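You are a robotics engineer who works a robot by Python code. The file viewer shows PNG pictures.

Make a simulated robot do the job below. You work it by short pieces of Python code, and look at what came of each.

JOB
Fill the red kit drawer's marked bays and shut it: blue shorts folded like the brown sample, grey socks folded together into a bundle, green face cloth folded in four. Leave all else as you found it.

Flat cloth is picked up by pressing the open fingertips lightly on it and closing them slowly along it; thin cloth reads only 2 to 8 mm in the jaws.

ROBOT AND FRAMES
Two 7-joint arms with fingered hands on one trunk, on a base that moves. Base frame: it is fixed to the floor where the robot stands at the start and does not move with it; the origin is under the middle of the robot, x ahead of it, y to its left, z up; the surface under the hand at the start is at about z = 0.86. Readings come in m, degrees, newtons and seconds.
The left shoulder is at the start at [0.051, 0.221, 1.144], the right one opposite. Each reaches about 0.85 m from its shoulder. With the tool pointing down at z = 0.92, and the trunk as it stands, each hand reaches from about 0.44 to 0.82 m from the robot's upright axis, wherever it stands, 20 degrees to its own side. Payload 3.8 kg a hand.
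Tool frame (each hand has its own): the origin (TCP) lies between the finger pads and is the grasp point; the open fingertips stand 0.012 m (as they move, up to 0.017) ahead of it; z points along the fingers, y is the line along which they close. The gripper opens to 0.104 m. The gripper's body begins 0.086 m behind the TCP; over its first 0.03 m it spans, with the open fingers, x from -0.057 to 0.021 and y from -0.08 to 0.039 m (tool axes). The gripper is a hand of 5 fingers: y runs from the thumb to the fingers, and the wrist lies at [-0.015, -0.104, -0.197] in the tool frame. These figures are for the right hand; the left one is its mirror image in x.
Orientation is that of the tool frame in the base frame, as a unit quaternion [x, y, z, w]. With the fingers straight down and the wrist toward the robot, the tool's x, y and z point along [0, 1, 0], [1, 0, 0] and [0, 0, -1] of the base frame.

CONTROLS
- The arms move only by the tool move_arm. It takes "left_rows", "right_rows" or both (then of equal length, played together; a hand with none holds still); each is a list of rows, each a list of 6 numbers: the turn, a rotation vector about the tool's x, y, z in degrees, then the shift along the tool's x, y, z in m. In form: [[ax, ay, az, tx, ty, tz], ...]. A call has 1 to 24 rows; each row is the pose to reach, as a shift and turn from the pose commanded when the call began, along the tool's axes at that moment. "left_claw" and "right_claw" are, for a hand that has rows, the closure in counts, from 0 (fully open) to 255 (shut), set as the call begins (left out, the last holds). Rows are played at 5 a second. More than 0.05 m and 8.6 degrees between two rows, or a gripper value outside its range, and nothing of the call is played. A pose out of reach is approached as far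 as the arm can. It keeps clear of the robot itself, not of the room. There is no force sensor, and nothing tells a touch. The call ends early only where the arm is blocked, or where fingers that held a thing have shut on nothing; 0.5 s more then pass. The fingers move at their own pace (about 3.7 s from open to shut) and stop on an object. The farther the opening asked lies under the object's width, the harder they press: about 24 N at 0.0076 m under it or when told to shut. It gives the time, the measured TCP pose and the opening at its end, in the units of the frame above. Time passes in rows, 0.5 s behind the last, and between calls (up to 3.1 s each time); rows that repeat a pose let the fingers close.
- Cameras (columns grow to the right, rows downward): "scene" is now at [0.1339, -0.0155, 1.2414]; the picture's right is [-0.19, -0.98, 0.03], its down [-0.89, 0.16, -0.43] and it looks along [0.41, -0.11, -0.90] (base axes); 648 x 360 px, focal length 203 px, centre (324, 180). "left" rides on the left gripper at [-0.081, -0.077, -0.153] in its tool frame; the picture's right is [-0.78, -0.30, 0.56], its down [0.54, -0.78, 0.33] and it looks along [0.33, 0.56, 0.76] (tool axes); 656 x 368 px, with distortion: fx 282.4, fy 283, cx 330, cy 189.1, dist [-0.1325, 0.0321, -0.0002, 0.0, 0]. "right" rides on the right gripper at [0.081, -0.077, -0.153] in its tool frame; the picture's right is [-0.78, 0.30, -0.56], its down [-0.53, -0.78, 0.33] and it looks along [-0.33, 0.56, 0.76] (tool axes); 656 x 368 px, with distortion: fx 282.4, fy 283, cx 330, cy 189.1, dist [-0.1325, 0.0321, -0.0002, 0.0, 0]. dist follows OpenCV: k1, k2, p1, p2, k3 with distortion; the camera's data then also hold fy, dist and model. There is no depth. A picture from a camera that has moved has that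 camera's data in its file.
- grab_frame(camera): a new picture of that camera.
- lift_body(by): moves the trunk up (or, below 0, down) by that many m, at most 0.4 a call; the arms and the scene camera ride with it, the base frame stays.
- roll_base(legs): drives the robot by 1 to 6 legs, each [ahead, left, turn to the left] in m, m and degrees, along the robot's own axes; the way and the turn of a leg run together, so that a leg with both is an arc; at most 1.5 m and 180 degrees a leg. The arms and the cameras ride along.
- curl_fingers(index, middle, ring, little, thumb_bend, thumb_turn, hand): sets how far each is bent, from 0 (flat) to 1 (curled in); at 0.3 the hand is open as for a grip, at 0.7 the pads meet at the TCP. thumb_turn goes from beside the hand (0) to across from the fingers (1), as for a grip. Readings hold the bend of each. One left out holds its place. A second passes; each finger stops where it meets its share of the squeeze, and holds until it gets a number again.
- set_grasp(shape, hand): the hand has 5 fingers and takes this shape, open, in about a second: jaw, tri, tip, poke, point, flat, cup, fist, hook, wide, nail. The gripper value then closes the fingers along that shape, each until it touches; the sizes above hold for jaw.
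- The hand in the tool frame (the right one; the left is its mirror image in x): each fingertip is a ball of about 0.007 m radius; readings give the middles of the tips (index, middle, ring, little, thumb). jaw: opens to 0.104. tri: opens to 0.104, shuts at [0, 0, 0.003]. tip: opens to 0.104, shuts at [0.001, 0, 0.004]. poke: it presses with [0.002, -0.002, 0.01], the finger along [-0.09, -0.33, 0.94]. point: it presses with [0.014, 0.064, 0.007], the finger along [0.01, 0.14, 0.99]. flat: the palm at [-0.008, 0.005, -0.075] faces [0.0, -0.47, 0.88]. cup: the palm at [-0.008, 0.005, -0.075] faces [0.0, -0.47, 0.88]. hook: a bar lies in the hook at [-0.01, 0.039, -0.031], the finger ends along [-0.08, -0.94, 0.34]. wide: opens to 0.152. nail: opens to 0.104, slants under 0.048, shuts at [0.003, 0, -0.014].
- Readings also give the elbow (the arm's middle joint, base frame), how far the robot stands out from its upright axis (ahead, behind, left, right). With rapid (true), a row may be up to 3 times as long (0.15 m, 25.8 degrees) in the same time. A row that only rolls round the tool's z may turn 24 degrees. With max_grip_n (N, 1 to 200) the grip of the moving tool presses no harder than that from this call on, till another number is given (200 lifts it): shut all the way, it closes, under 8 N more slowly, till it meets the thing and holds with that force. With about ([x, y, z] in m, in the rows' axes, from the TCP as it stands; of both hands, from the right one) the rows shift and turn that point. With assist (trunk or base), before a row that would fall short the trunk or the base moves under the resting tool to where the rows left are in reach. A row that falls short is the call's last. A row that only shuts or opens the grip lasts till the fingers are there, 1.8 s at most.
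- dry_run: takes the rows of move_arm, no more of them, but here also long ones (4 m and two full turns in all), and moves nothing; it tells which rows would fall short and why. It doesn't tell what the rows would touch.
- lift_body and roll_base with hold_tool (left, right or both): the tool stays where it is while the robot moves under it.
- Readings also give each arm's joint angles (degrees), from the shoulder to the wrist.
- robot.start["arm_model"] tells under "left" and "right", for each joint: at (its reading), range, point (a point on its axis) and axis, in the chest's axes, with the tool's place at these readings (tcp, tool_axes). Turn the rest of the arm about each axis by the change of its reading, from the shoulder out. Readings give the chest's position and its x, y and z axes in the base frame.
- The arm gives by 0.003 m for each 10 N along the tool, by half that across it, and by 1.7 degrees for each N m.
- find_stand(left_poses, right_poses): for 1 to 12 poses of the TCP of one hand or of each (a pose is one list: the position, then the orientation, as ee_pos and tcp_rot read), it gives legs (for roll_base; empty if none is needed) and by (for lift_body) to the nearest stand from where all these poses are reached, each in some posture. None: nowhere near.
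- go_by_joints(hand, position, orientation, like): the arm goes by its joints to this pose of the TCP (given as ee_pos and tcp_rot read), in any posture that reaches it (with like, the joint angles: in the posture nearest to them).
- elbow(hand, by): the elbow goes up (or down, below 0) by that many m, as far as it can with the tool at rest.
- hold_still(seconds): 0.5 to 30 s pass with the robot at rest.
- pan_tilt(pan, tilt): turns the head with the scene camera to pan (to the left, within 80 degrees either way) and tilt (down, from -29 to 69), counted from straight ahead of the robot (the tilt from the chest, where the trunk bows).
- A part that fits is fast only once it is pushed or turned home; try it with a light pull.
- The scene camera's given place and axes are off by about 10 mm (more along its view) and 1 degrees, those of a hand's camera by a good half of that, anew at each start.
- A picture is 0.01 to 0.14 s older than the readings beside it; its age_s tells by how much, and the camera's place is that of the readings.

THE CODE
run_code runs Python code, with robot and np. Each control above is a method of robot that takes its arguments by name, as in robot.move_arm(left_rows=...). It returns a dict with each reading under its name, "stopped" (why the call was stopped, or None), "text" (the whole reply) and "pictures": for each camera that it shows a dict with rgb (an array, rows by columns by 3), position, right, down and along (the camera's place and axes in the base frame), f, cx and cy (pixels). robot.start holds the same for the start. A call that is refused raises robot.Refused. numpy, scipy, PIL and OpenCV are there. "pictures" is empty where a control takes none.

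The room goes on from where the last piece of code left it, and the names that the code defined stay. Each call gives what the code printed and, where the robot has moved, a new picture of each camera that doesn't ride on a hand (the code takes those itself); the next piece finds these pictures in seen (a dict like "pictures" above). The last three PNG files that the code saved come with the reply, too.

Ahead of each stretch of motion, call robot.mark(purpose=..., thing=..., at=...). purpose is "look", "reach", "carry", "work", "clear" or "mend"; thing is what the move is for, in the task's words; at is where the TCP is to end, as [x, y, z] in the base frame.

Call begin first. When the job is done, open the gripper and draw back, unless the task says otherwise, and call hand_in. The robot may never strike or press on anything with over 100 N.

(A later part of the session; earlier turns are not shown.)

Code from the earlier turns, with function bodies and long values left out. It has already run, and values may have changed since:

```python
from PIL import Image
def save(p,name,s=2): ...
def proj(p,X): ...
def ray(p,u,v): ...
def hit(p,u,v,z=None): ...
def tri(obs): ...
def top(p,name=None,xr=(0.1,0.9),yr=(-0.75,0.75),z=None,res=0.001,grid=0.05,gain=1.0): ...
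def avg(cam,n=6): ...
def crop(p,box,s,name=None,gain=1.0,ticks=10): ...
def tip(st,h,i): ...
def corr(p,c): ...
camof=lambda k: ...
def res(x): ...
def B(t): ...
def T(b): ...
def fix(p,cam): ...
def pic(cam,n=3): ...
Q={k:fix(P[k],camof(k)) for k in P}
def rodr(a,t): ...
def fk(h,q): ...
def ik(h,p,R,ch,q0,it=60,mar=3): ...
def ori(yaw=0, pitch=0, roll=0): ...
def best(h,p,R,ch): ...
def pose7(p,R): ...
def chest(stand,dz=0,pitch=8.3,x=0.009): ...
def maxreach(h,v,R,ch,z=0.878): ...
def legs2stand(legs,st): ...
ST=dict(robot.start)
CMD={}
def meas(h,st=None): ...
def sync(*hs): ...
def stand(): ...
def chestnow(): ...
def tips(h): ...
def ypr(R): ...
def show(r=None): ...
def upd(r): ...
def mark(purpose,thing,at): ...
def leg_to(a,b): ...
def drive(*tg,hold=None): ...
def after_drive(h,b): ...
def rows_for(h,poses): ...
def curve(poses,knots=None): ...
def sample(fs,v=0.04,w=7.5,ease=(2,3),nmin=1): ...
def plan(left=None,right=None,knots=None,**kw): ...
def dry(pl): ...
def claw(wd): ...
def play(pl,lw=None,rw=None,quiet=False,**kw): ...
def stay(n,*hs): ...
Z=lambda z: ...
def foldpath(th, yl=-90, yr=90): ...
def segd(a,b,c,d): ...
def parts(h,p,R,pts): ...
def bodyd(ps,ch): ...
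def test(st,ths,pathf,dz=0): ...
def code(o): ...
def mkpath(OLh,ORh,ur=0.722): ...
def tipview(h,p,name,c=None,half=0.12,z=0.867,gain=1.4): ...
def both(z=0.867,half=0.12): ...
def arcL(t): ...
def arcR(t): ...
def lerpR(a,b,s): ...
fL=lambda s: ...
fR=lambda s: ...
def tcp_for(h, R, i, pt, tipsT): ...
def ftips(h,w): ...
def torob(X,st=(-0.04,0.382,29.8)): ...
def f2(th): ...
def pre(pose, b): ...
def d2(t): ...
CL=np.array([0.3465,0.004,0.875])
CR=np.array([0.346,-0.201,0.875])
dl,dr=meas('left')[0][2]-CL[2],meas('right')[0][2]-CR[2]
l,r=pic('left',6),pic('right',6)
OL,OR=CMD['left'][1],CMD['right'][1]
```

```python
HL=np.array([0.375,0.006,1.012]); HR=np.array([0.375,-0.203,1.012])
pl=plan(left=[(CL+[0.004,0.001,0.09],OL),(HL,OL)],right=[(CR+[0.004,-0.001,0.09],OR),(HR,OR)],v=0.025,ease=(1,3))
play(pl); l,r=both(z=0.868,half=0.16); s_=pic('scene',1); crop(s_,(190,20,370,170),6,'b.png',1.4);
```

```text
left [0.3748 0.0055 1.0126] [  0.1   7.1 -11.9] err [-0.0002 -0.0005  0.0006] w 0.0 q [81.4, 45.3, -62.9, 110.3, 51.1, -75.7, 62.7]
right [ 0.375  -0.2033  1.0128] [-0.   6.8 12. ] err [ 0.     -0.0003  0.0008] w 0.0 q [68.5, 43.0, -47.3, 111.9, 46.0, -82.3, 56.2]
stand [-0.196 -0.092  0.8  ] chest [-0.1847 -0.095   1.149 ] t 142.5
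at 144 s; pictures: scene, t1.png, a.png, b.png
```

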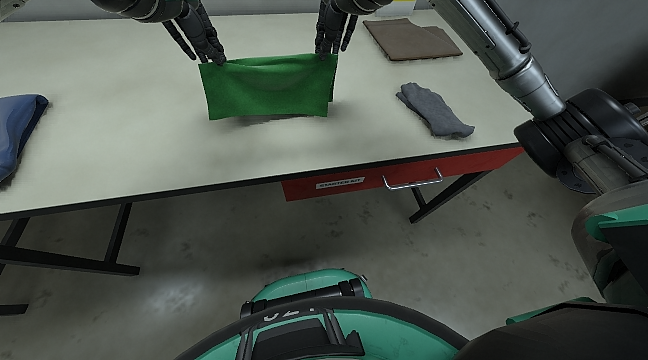

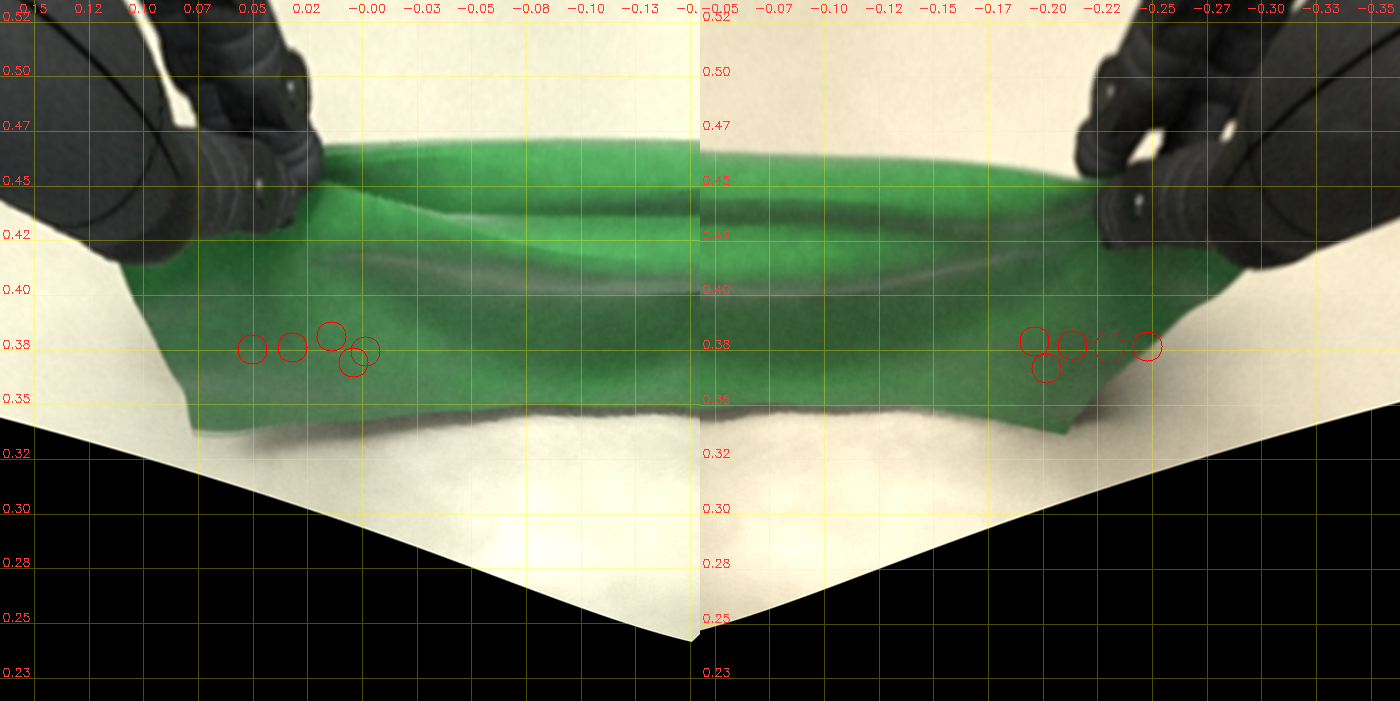

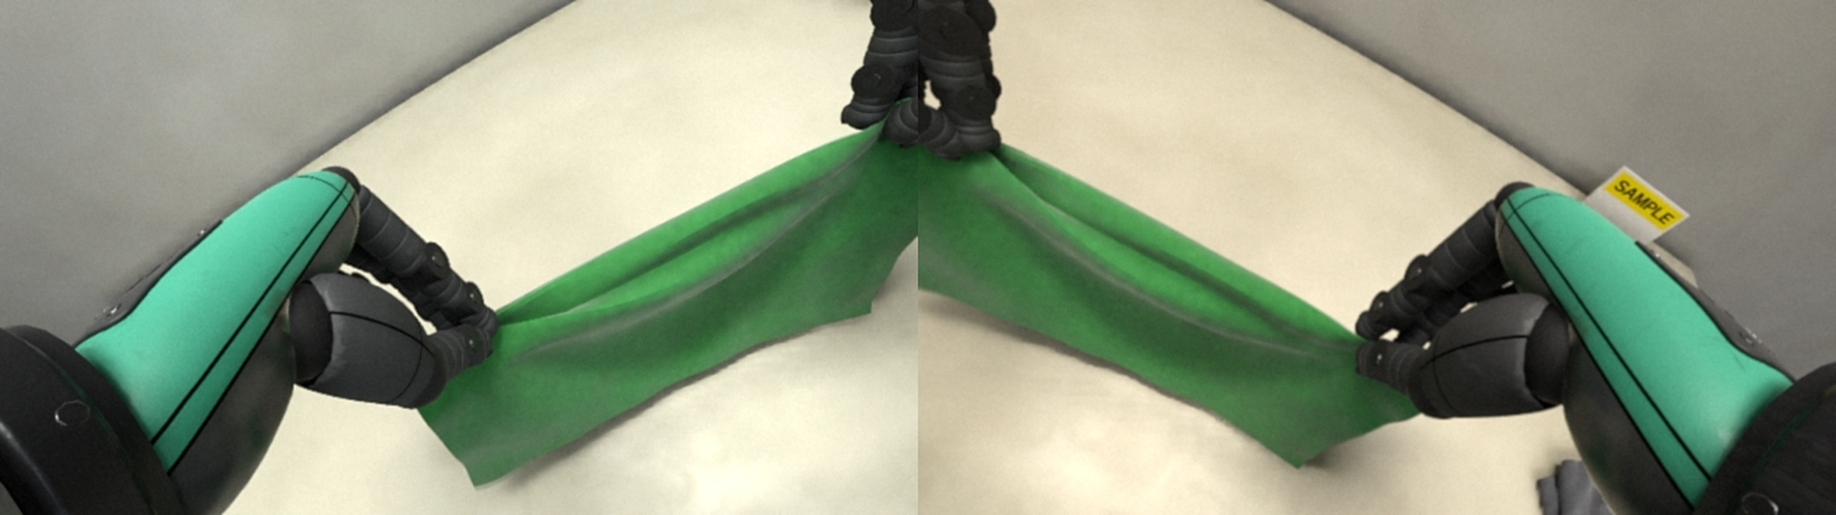

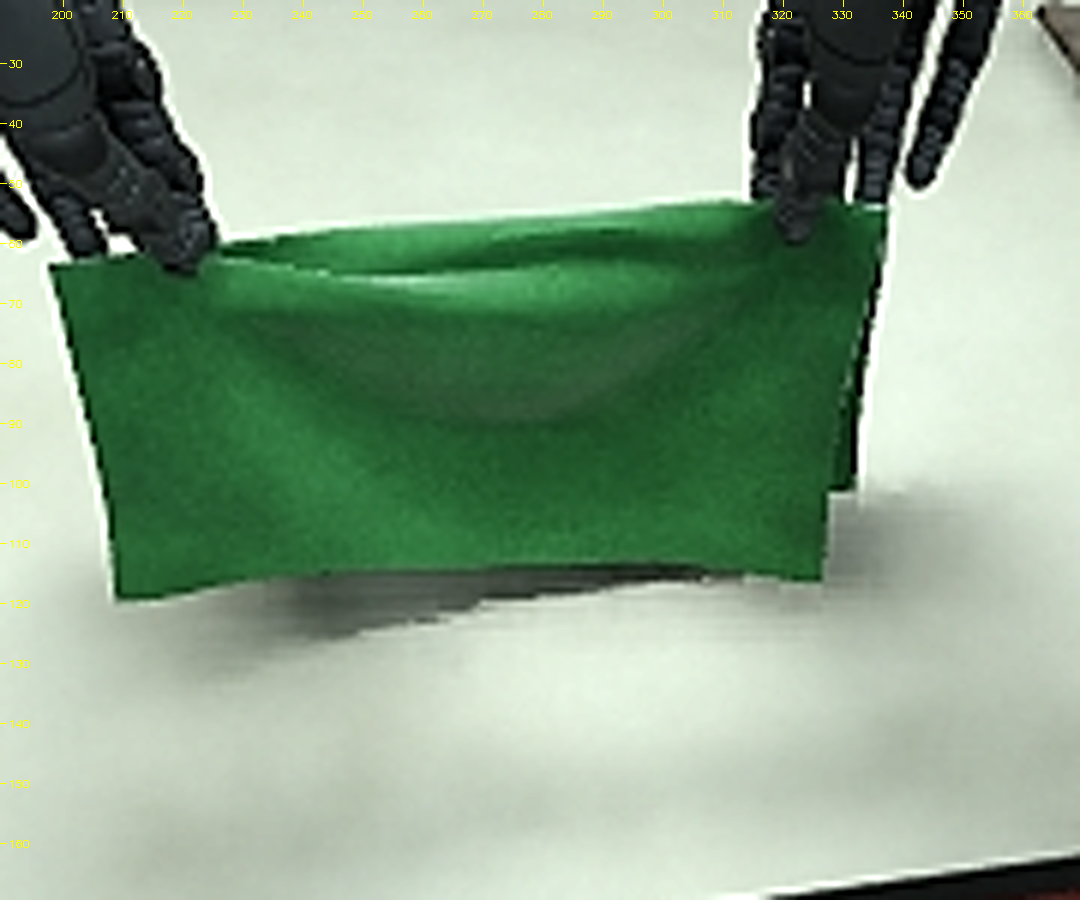

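```python
A,e=tri([(s_,209,119.5),(l,339,348.5)]); print('nearL',A,e)
Bc,e=tri([(s_,326.5,116),(r,271.4,333.6)]); print('nearR',Bc,e)
for z in (0.87,0.88,0.89,0.9,0.91): print(z,hit(s_,332,101,z))
for z in (1.0,1.01,1.02): print('top',hit(s_,337,54,z),hit(s_,198,63.5,z))
```

```text
nearL [0.3305 0.0619 0.9035] [np.float64(0.001775732619920306), np.float64(0.0017757326199203203)]
nearR [ 0.3364 -0.2116  0.8733] [np.float64(0.0023182771366356313), np.float64(0.0023182771366357068)]
0.87 [ 0.3946 -0.2412  0.87  ]
0.88 [ 0.3828 -0.2377  0.88  ]
0.89 [ 0.371  -0.2343  0.89  ]
0.9 [ 0.3591 -0.2309  0.9   ]
0.91 [ 0.3473 -0.2275  0.91  ]
top [ 0.3869 -0.2391  1.    ] [0.381  0.0444 1.    ]
top [ 0.3692 -0.234   1.01  ] [0.3635 0.0381 1.01  ]
top [ 0.3514 -0.2288  1.02  ] [0.346  0.0317 1.02  ]
at 144 s; pictures: none, as the robot has not moved
```

```python
prof=[(0.41,1.035,7),(0.435,1.03,7),(0.395,1.004,7),(0.35,0.982,10),(0.295,0.943,15),(0.253,0.904,20),(0.236,0.887,22)]
wl=[([u,0.008,z],ori(0,p,-12)) for u,z,p in prof]; wr=[([u,-0.205,z],ori(0,p,12)) for u,z,p in prof]
pl=plan(left=wl,right=wr,v=0.02,ease=(2,3))
if dry(pl):
    mark('work','green face cloth',wr[-1][0])
    play(pl); l,r=both(z=0.87,half=0.16); s_=pic('scene'); top(s_,'t2.png',xr=(0.15,0.55),yr=(-0.3,0.1),z=0.87,res=0.0005,gain=1.3,grid=0.025)
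```

```text
18 rows: right hand would fall short: row 18 (row 18: joint 4 at its end (1 is at the shoulder); short by 0.007 m and 1.0 degrees; the last pose is in reach with the trunk moved by 0.05 m; with assist the robot looks for a place from which the rows are in reach)
at 144 s; pictures: scene
```

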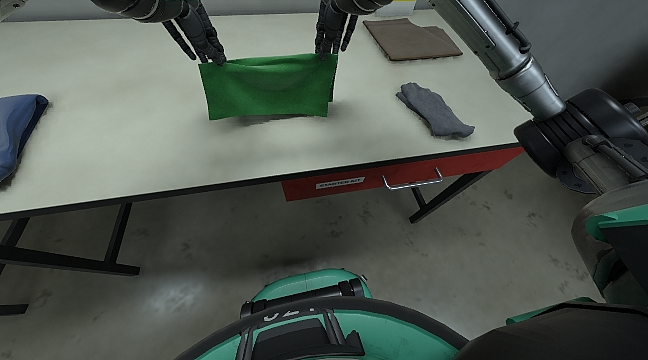

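```python
prof=[(0.41,1.035,7),(0.438,1.03,7),(0.398,1.004,7),(0.353,0.982,8),(0.298,0.943,10),(0.257,0.904,12),(0.24,0.886,13)]
wl=[([u,0.008,z],ori(0,p,-12)) for u,z,p in prof]; wr=[([u,-0.205,z],ori(0,p,12)) for u,z,p in prof]
pl=plan(left=wl,right=wr,v=0.02,ease=(2,3))
if dry({'left':pl['left']+[(np.array([0.215,0.008,0.895]),ori(0,10,-12))],'right':pl['right']+[(np.array([0.215,-0.205,0.895]),ori(0,10,12))]}):
    mark('work','green face cloth',wr[-1][0])
    play(pl); l,r=both(z=0.87,half=0.16); s_=pic('scene'); top(s_,'t2.png',xr=(0.15,0.55),yr=(-0.3,0.1),z=0.87,res=0.0005,gain=1.3,grid=0.025)
```

```text
19 rows: right hand would fall short: row 19 (row 19: joint 4 at its end (1 is at the shoulder); short by 0.013 m and 1.0 degrees; the last pose is in reach with the trunk moved by 0.05 m; with assist the robot looks for a place from which the rows are in reach)
at 144 s; pictures: scene
```

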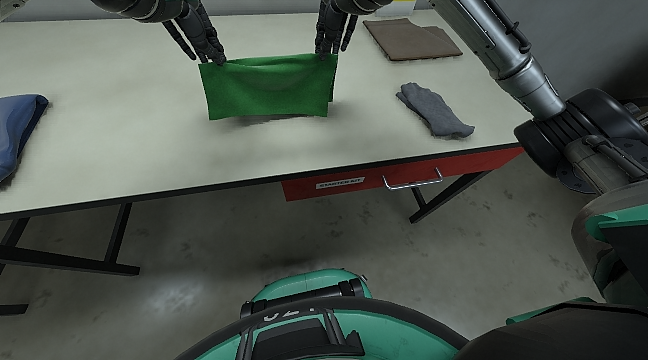

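```python
if dry({'left':pl['left']+[(np.array([0.218,0.008,0.895]),ori(0,2,-12))],'right':pl['right']+[(np.array([0.218,-0.205,0.895]),ori(0,2,12))]}):
    mark('work','green face cloth',wr[-1][0])
    play(pl); l,r=both(z=0.87,half=0.16); s_=pic('scene'); top(s_,'t2.png',xr=(0.15,0.55),yr=(-0.3,0.1),z=0.87,res=0.0005,gain=1.3,grid=0.025)
```

```text
19 rows: every row is in reach
left [0.2396 0.007  0.887 ] [ -0.   12.7 -12.1] err [-0.0004 -0.001   0.001 ] w 0.0 q [61.0, 61.8, -74.0, 140.1, 18.6, -70.0, 85.6]
right [ 0.2396 -0.2045  0.8867] [ 0.1 13.  12. ] err [-0.0004  0.0005  0.0007] w 0.0 q [40.1, 61.4, -53.4, 141.7, 16.9, -71.2, 77.4]
stand [-0.196 -0.092  0.8  ] chest [-0.1849 -0.0949  1.1491] t 148.4
at 148 s; pictures: scene, t1.png, a.png, t2.png
```

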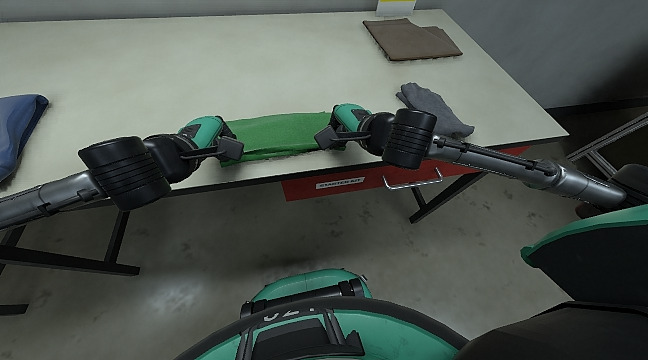

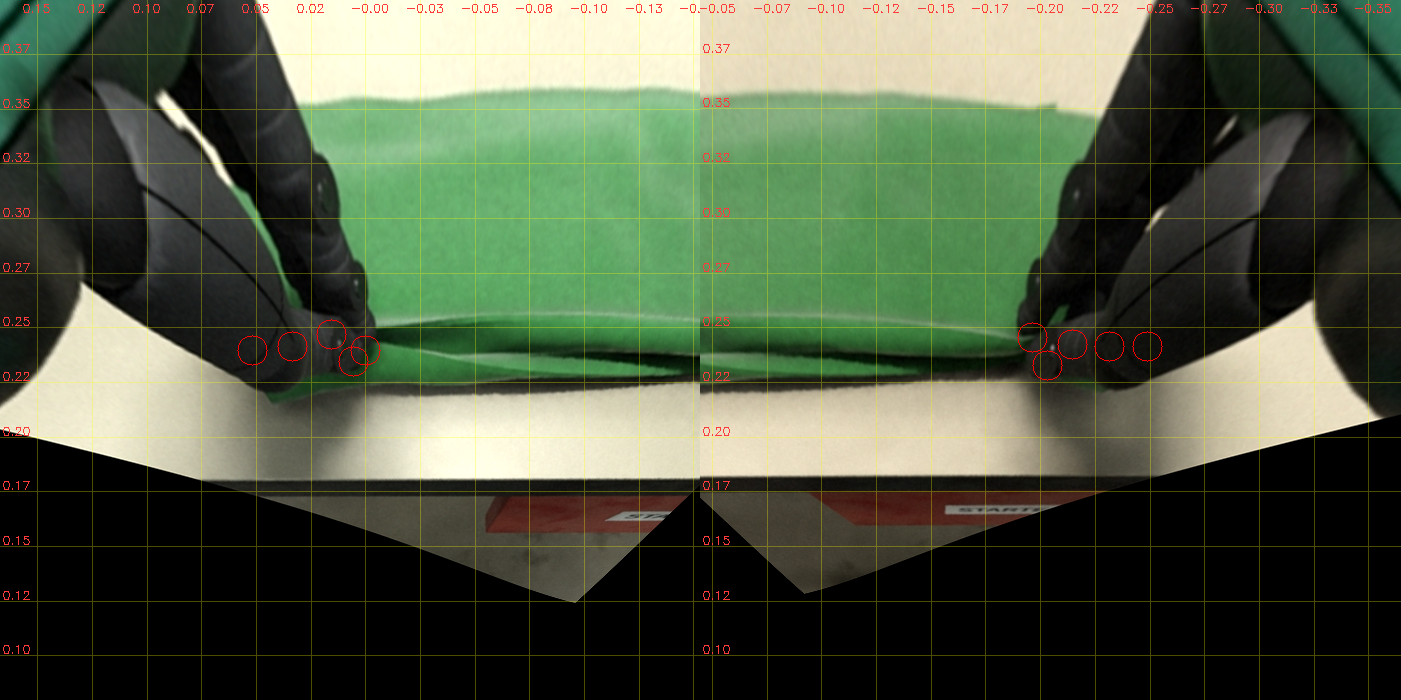

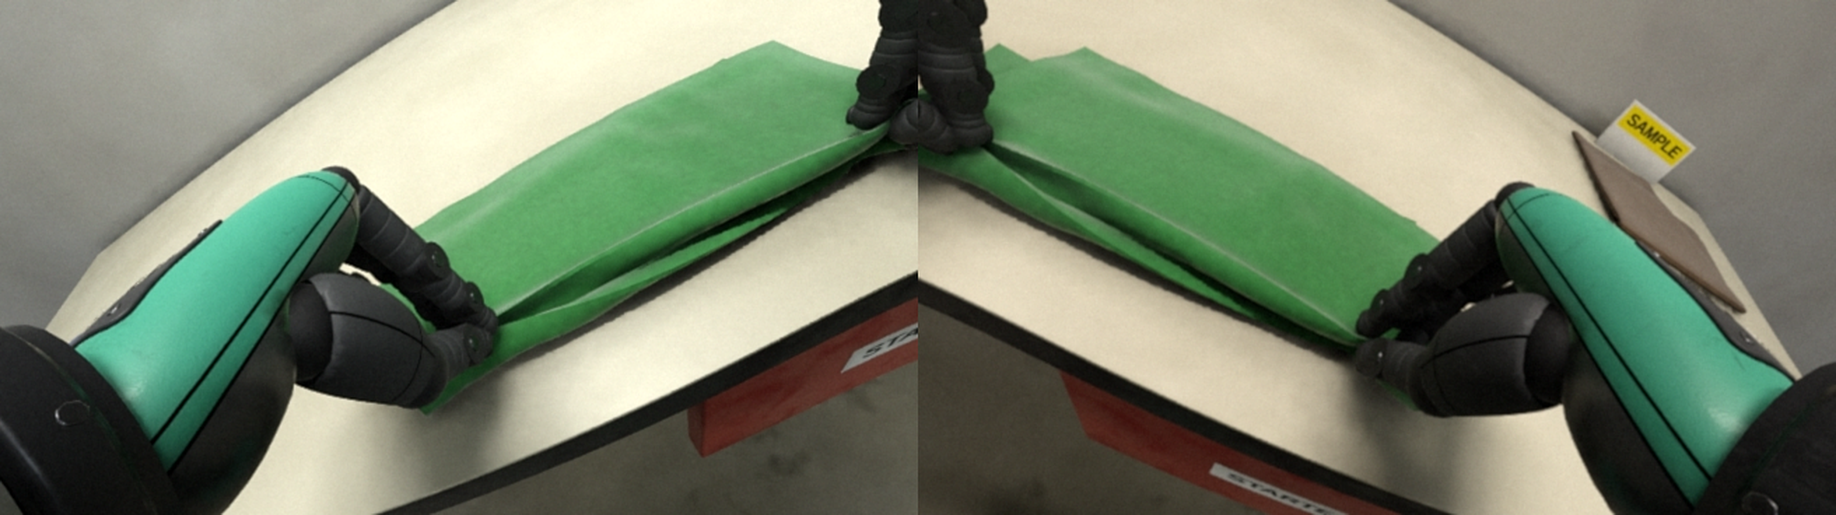

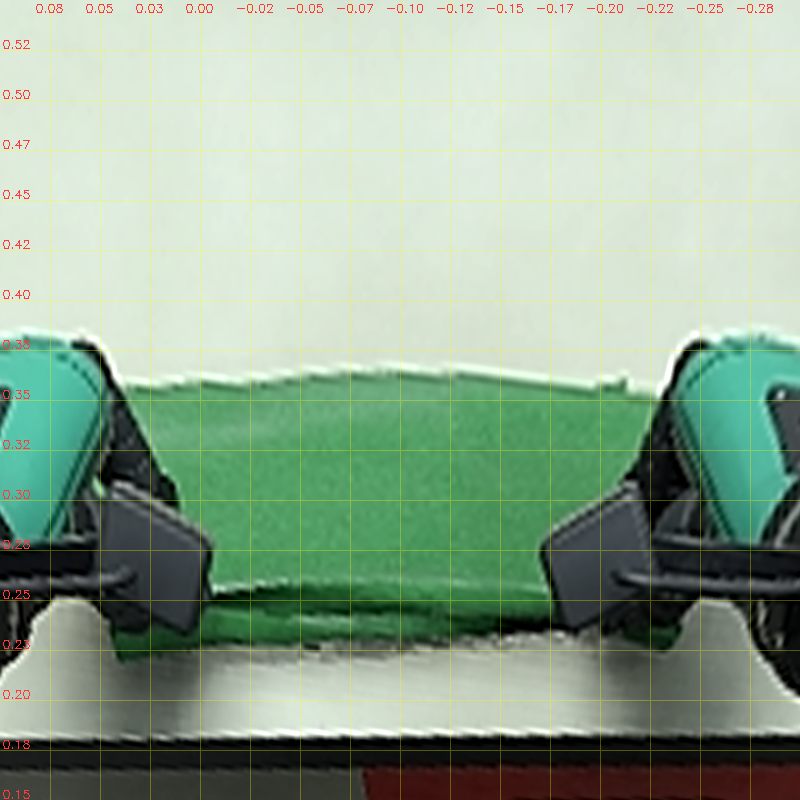

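```python
pL,pR=CMD['left'][0],CMD['right'][0]
off=[(-0.003,0.001,12),(-0.007,0.002,10),(-0.011,0.003,8),(-0.015,0.005,6),(-0.019,0.009,4),(-0.022,0.018,2),(-0.022,0.038,1),(-0.017,0.064,0),(-0.008,0.09,0),(0,0.108,0),(0.004,0.115,0)]
g=lambda z:max(0,(z-0.018)/0.097)
pl={'left':[(pL+[d,0.08*g(z)**1.5,z],ori(0,p,-12*(1-g(z)))) for d,z,p in off],'right':[(pR+[d,-0.10*g(z)**1.5,z],ori(0,p,12*(1-g(z)))) for d,z,p in off]}
if dry(pl):
    mark('clear','green face cloth',pl['right'][-1][0])
    play(pl,lw=0.045,rw=0.045); l,r=both(z=0.87,half=0.16); s_=pic('scene'); Q['s11']=s_; Q['r11']=r;Q['l11']=l; top(s_,'t2.png',xr=(0.15,0.55),yr=(-0.65,0.1),z=0.87,res=0.0005,gain=1.3,grid=0.025)
```

```text
11 rows: every row is in reach
left [0.2437 0.0878 1.0016] [-0.   0.1 -0.1] err [-0.0003 -0.0002  0.0006] w 0.0438 q [80.4, 65.6, -59.8, 135.1, 60.8, -88.8, 63.2]
right [ 0.2435 -0.3053  1.0005] [-0.1 -0.1  0.3] err [-0.0005 -0.0003 -0.0005] w 0.0454 q [59.4, 69.0, -37.4, 136.5, 60.0, -90.6, 56.6]
stand [-0.196 -0.092  0.8  ] chest [-0.1844 -0.0949  1.1482] t 151.6
at 152 s; pictures: scene, t1.png, a.png, t2.png
```

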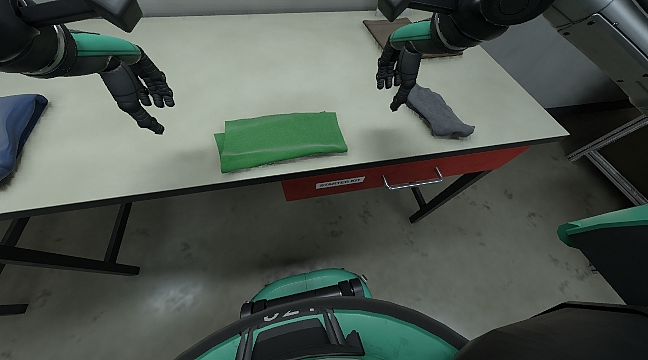

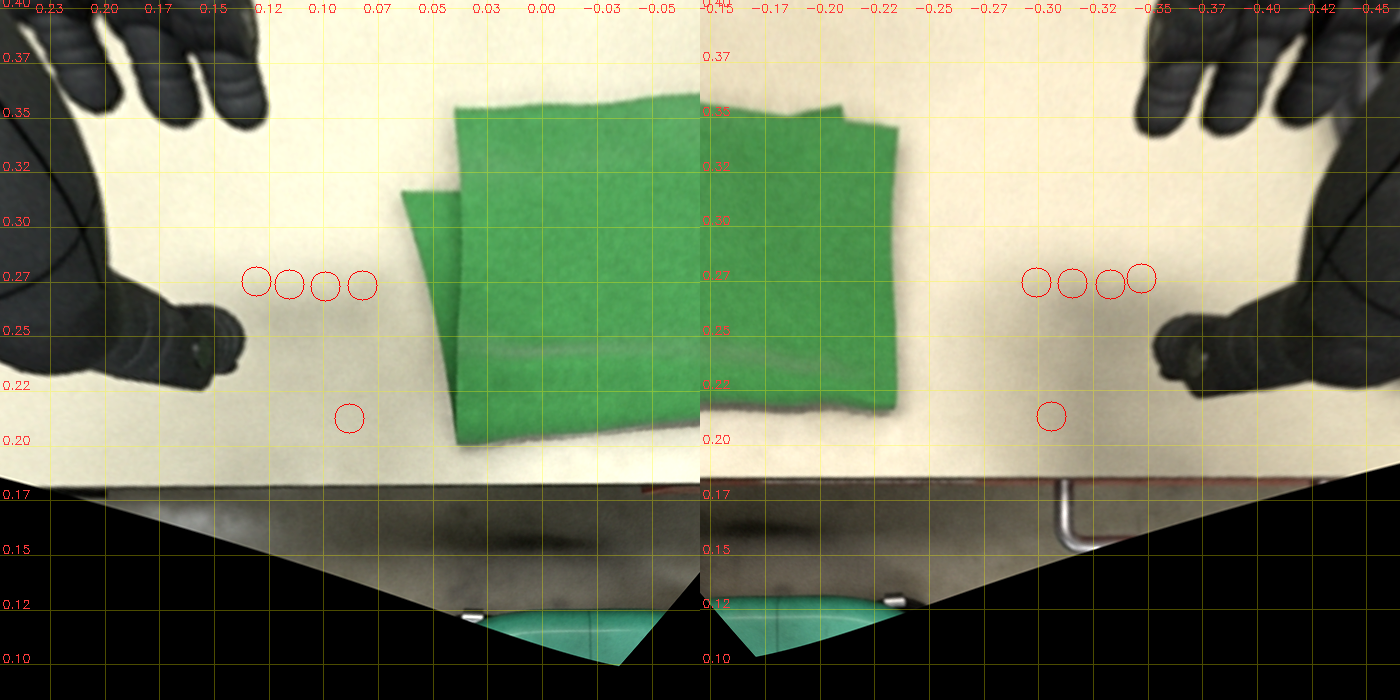

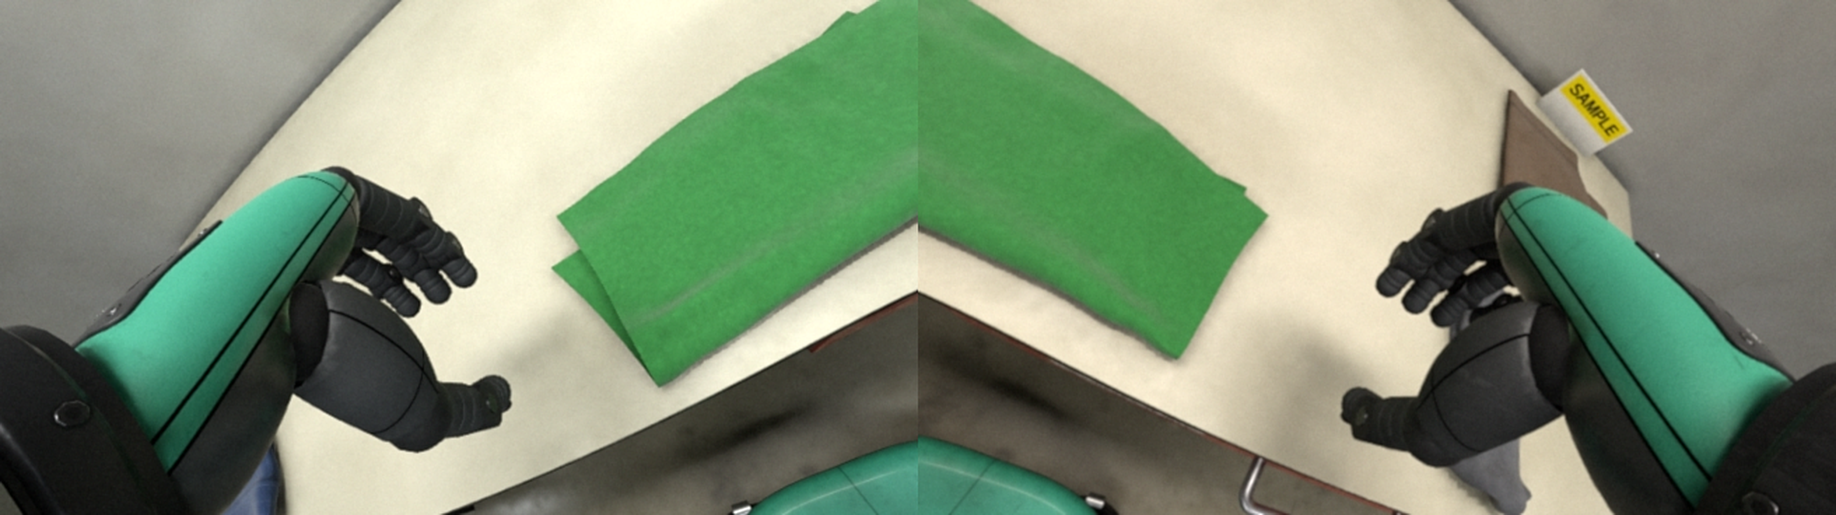

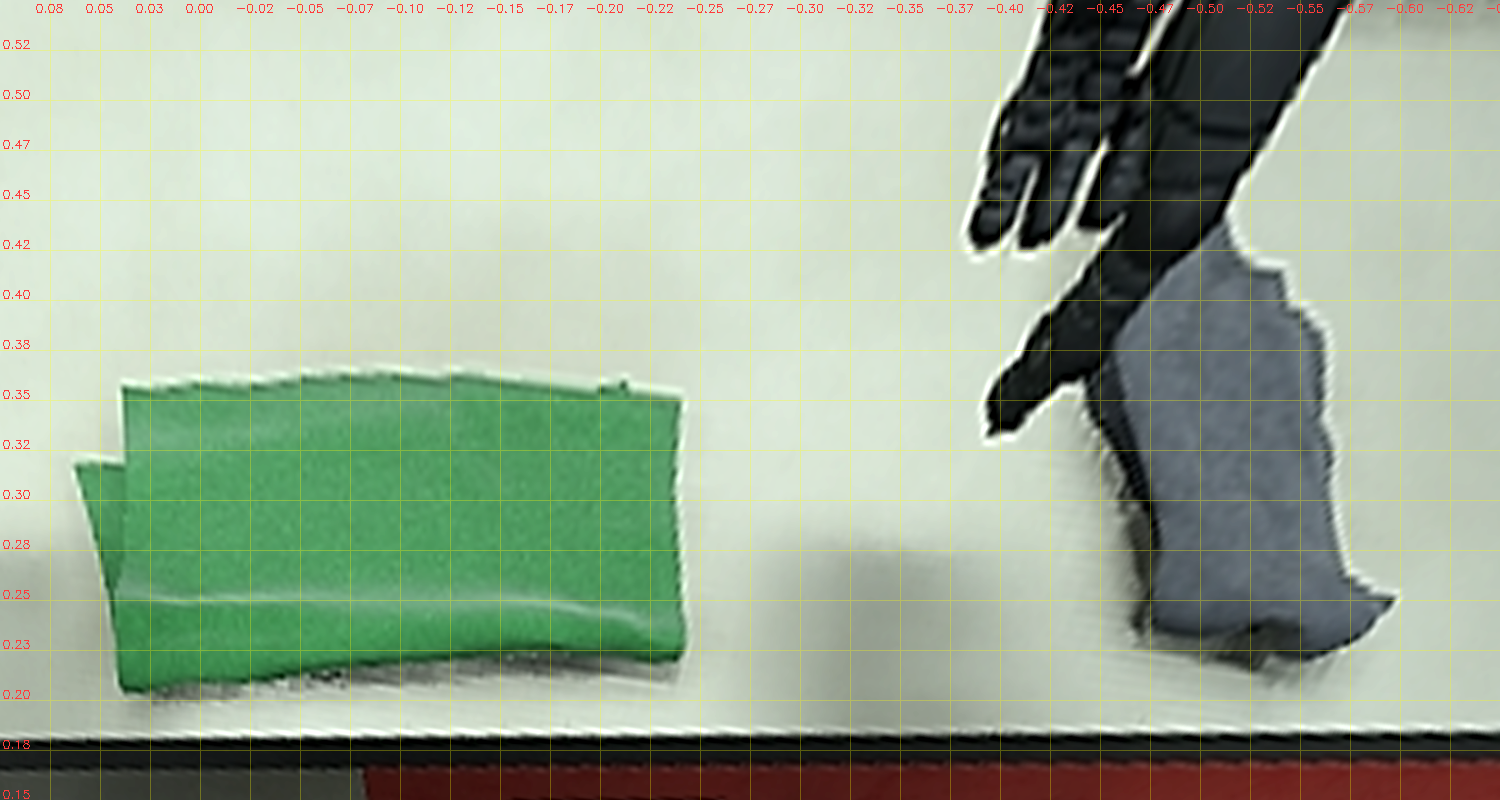

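```python
def spread_pose(pi,pt,z,roll=10):
    d=np.array(pi)-np.array(pt); D=np.linalg.norm(d); y=np.sqrt(D*D-0.006**2); w=y-0.0158
    yaw=np.degrees(np.arctan2(d[1],d[0])+np.arctan2(0.006,y)); pit=np.degrees(np.arcsin((0.006*np.sin(np.radians(roll))+0.0007)/y))
    R=ori(yaw,pit,roll); return (tcp_for('left',R,0,[pi[0],pi[1],z],ftips('left',w)),R),w
PI=(0.303,0.0505); PT0=(0.262,0.020); PT1=(0.229,0.027)
(p0,R0),w0=spread_pose(PI,PT0,0.884); (p1,R1),w1=spread_pose(PI,PT1,0.870); print(p0,ypr(R0),w0,p1,ypr(R1),w1)
pl=plan(left=[(p0+[-0.005,0.005,0.04],R0),(p0,R0)],knots=[0,0.75,1],v=0.03)
if dry({'left':pl['left']+[(p0+Z(-0.014),R0),(p1,R1)]}):
    mark('mend','green face cloth',p0+Z(-0.014))
    play(pl,lw=w0); l=pic('left'); tipview('left',l,'t1.png',z=0.867,half=0.09); save(l,'a.png'); print(tips('left'))
```

```text
[0.2812 0.037  0.8881] [43.4  2.  10. ] 0.03494692108887 [0.2654 0.0409 0.8741] [22.1  1.3 10. ] 0.061609624724578003
11 rows: every row is in reach
left [0.2815 0.0365 0.8889] [43.4  2.1  9.7] err [ 0.0004 -0.0005  0.0008] w 0.0358 q [95.7, 31.4, -97.2, 109.4, 54.9, -109.8, 114.4]
right [ 0.244  -0.3053  1.0008] [-0.1 -0.1  0.2] err [ 0.     -0.0003 -0.0002] w 0.0454 q [59.5, 69.0, -37.4, 136.5, 60.0, -90.7, 56.6]
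stand [-0.196 -0.092  0.8  ] chest [-0.1842 -0.095   1.1482] t 153.9
[[0.3029 0.0494 0.8853]
 [0.2922 0.0625 0.8877]
 [0.2809 0.0739 0.895 ]
 [0.2728 0.0843 0.9097]
 [0.2634 0.0201 0.8848]]
at 154 s; pictures: scene, t1.png, a.png
```

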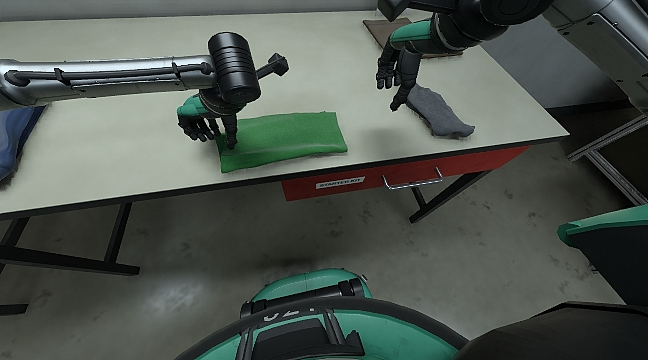

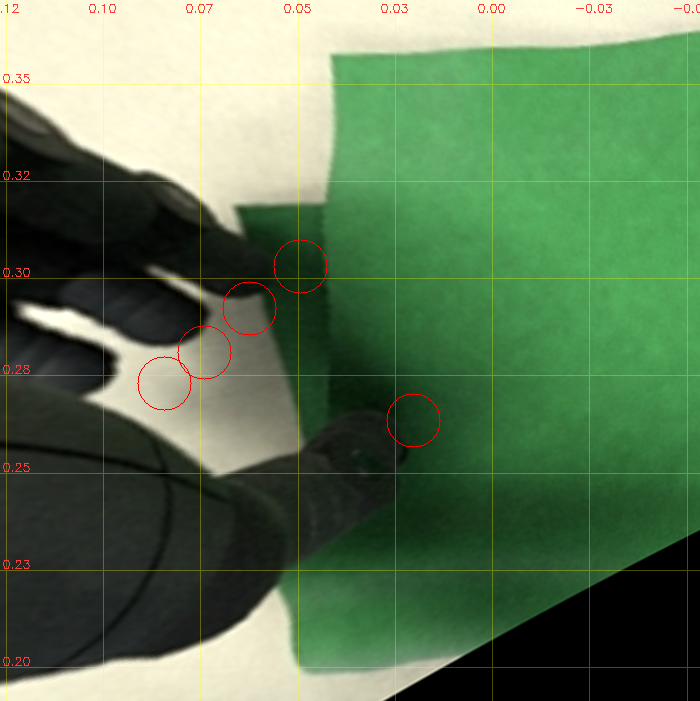

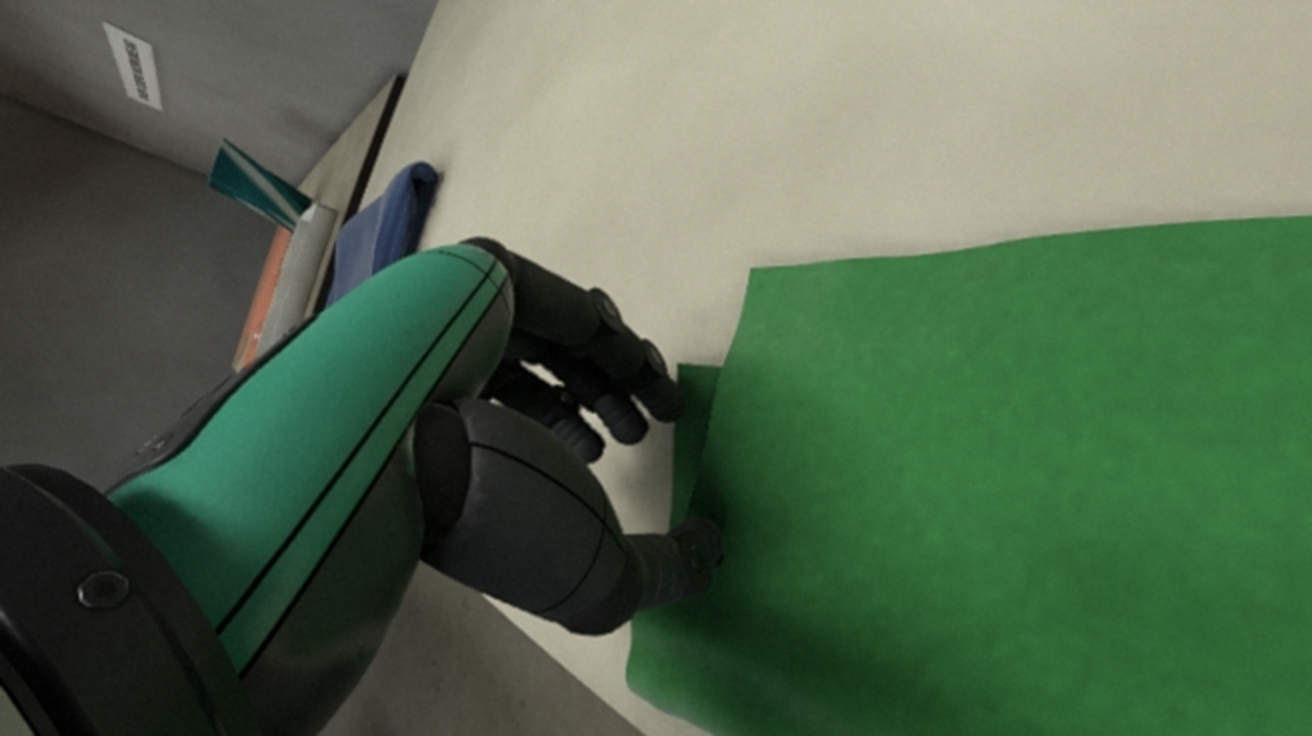

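```python
PI=(0.304,0.0525); PT0=(0.263,0.021); PT1=(0.229,0.027)
def sp2(f):
    (p,R),w=spread_pose(PI,np.array(PT0)*(1-f)+np.array(PT1)*f,0.8688); e=ypr(R); R=ori(e[0],e[1]-1.2,e[2])
    return (tcp_for('left',R,0,[PI[0],PI[1],0.8688],ftips('left',w)),R),w
play(plan(left=[sp2(0)[0]],v=0.008,ease=(1,2))); print(tips('left'))
if meas('left')[0][2]-CMD['left'][0][2]>0.001:
    play({'left':[sp2(f)[0] for f in (0.2,0.4,0.6,0.8,1,1)]},lw=sp2(1)[1]); print(tips('left'))
l=pic('left'); tipview('left',l,'t1.png',z=0.867,half=0.09); save(l,'a.png'); s_=pic('scene'); top(s_,'t2.png',xr=(0.15,0.45),yr=(-0.3,0.1),z=0.87,res=0.0005,gain=1.3,grid=0.025);
```

```text
left [0.2827 0.0372 0.8775] [44.   1.1  9.7] err [ 0.0005 -0.0013  0.004 ] w 0.0349 q [99.4, 30.8, -102.6, 108.0, 58.7, -105.2, 116.6]
right [ 0.2434 -0.3055  1.0007] [-0.1 -0.1  0.2] err [-0.0006 -0.0005 -0.0003] w 0.0454 q [59.5, 69.0, -37.4, 136.5, 60.0, -90.7, 56.6]
stand [-0.196 -0.092  0.8  ] chest [-0.1848 -0.0952  1.1481] t 155.0
[[0.3038 0.0503 0.8735]
 [0.293  0.0633 0.8759]
 [0.2817 0.0747 0.8832]
 [0.2737 0.0851 0.8978]
 [0.2637 0.0208 0.8741]]
left [0.266  0.0413 0.875 ] [23.  -0.   9.9] err [ 0.0001 -0.0007  0.0013] w 0.0325 q [101.1, 39.3, -105.1, 120.0, 51.3, -95.3, 102.3]
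right [ 0.2439 -0.3054  1.0008] [-0.1 -0.1  0.2] err [-0.0001 -0.0004 -0.0002] w 0.0454 q [59.5, 69.0, -37.4, 136.5, 60.0, -90.7, 56.6]
stand [-0.196 -0.092  0.8  ] chest [-0.1842 -0.0951  1.148 ] t 156.6
[[0.2879 0.0443 0.8712]
 [0.2809 0.06   0.8741]
 [0.2772 0.0753 0.8802]
 [0.2724 0.0881 0.8943]
 [0.2551 0.0353 0.8747]]
at 157 s; pictures: scene, t1.png, a.png, t2.png
```

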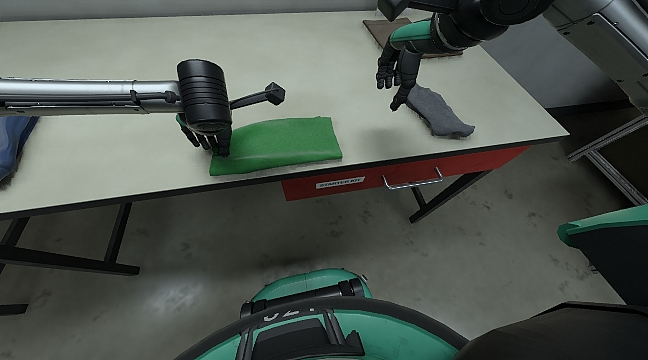

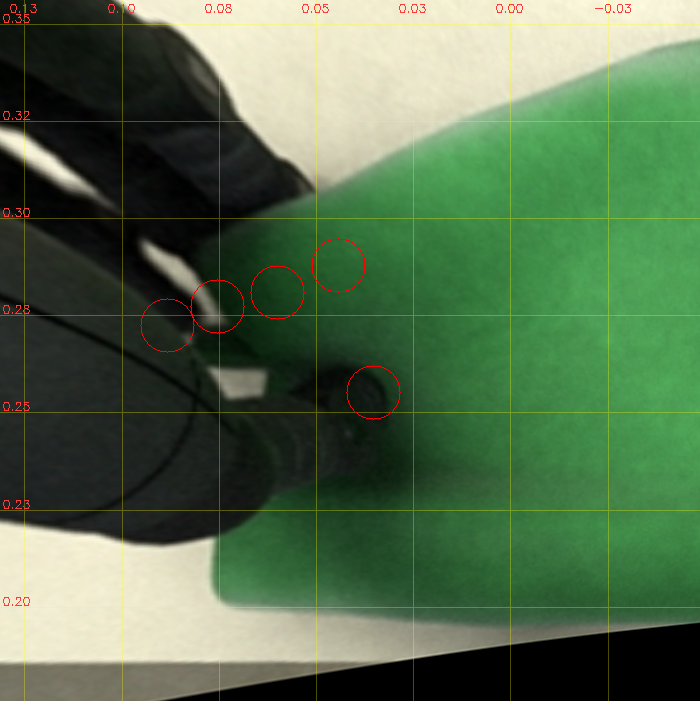

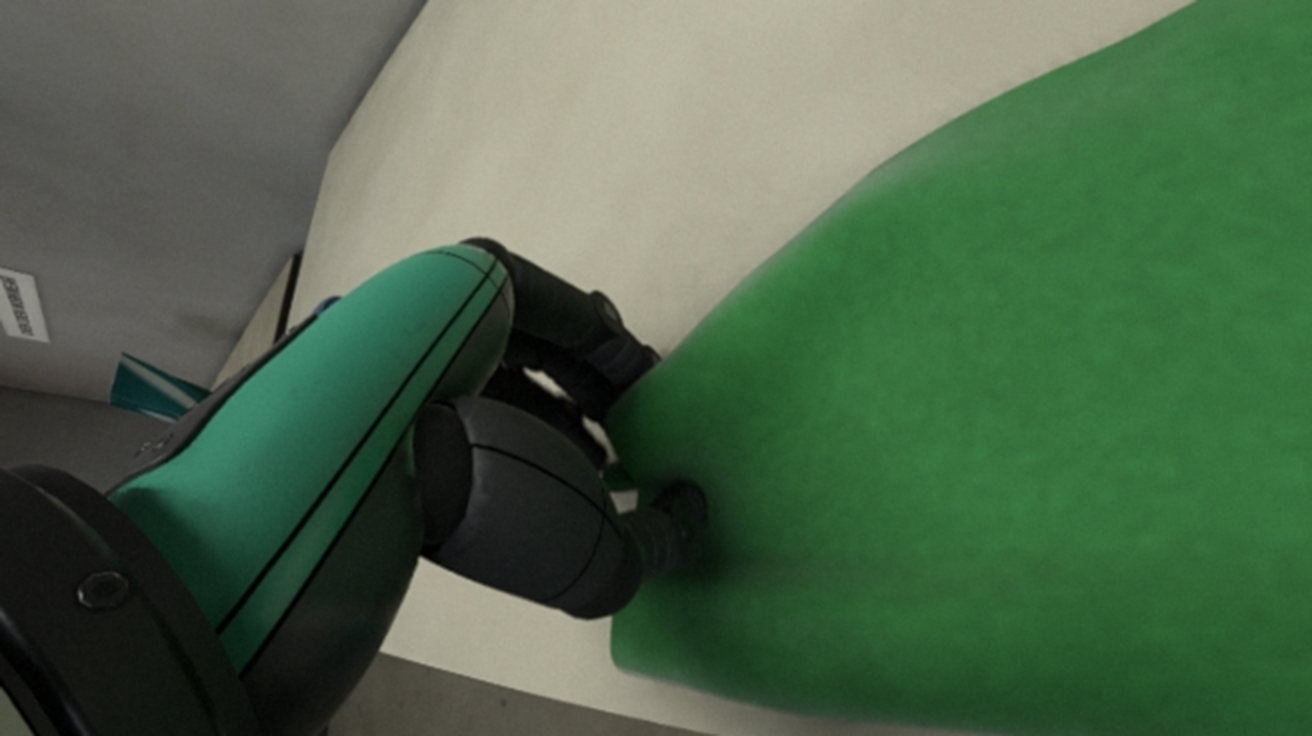

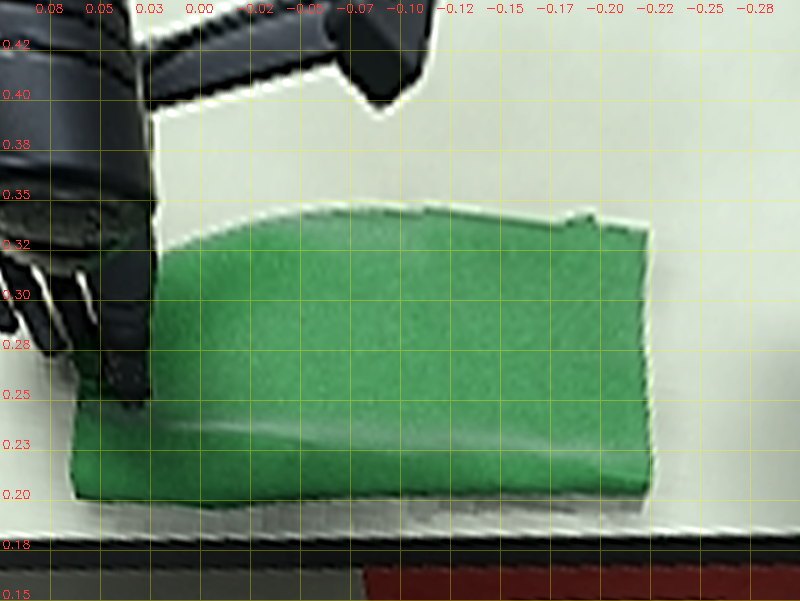

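```python
p,R=CMD['left']
pl=plan(left=[(p+Z(0.012),R),(p+[0.004,0.012,0.05],R),(np.array([0.26,0.09,0.98]),ori(0))],v=0.025,ease=(3,2))
mark('mend','green face cloth',pl['left'][-1][0])
play(pl); l=pic('left'); top(l,'t1.png',xr=(0.15,0.45),yr=(-0.3,0.1),z=0.87,res=0.0005,gain=1.3,grid=0.025); save(l,'a.png'); s_=pic('scene'); top(s_,'t2.png',xr=(0.15,0.45),yr=(-0.3,0.1),z=0.87,res=0.0005,gain=1.3,grid=0.025);
```

```text
left [0.2596 0.0891 0.9808] [-0.1  0.1 -0.2] err [-0.0004 -0.0009  0.0008] w 0.065 q [110.7, 67.5, -96.1, 132.5, 63.1, -75.1, 68.3]
right [ 0.2439 -0.3054  1.0007] [-0.1 -0.1  0.2] err [-0.0001 -0.0004 -0.0003] w 0.0454 q [59.4, 69.0, -37.5, 136.4, 59.9, -90.6, 56.6]
stand [-0.196 -0.092  0.8  ] chest [-0.1844 -0.0951  1.1487] t 159.2
at 159 s; pictures: scene, t1.png, a.png, t2.png
```

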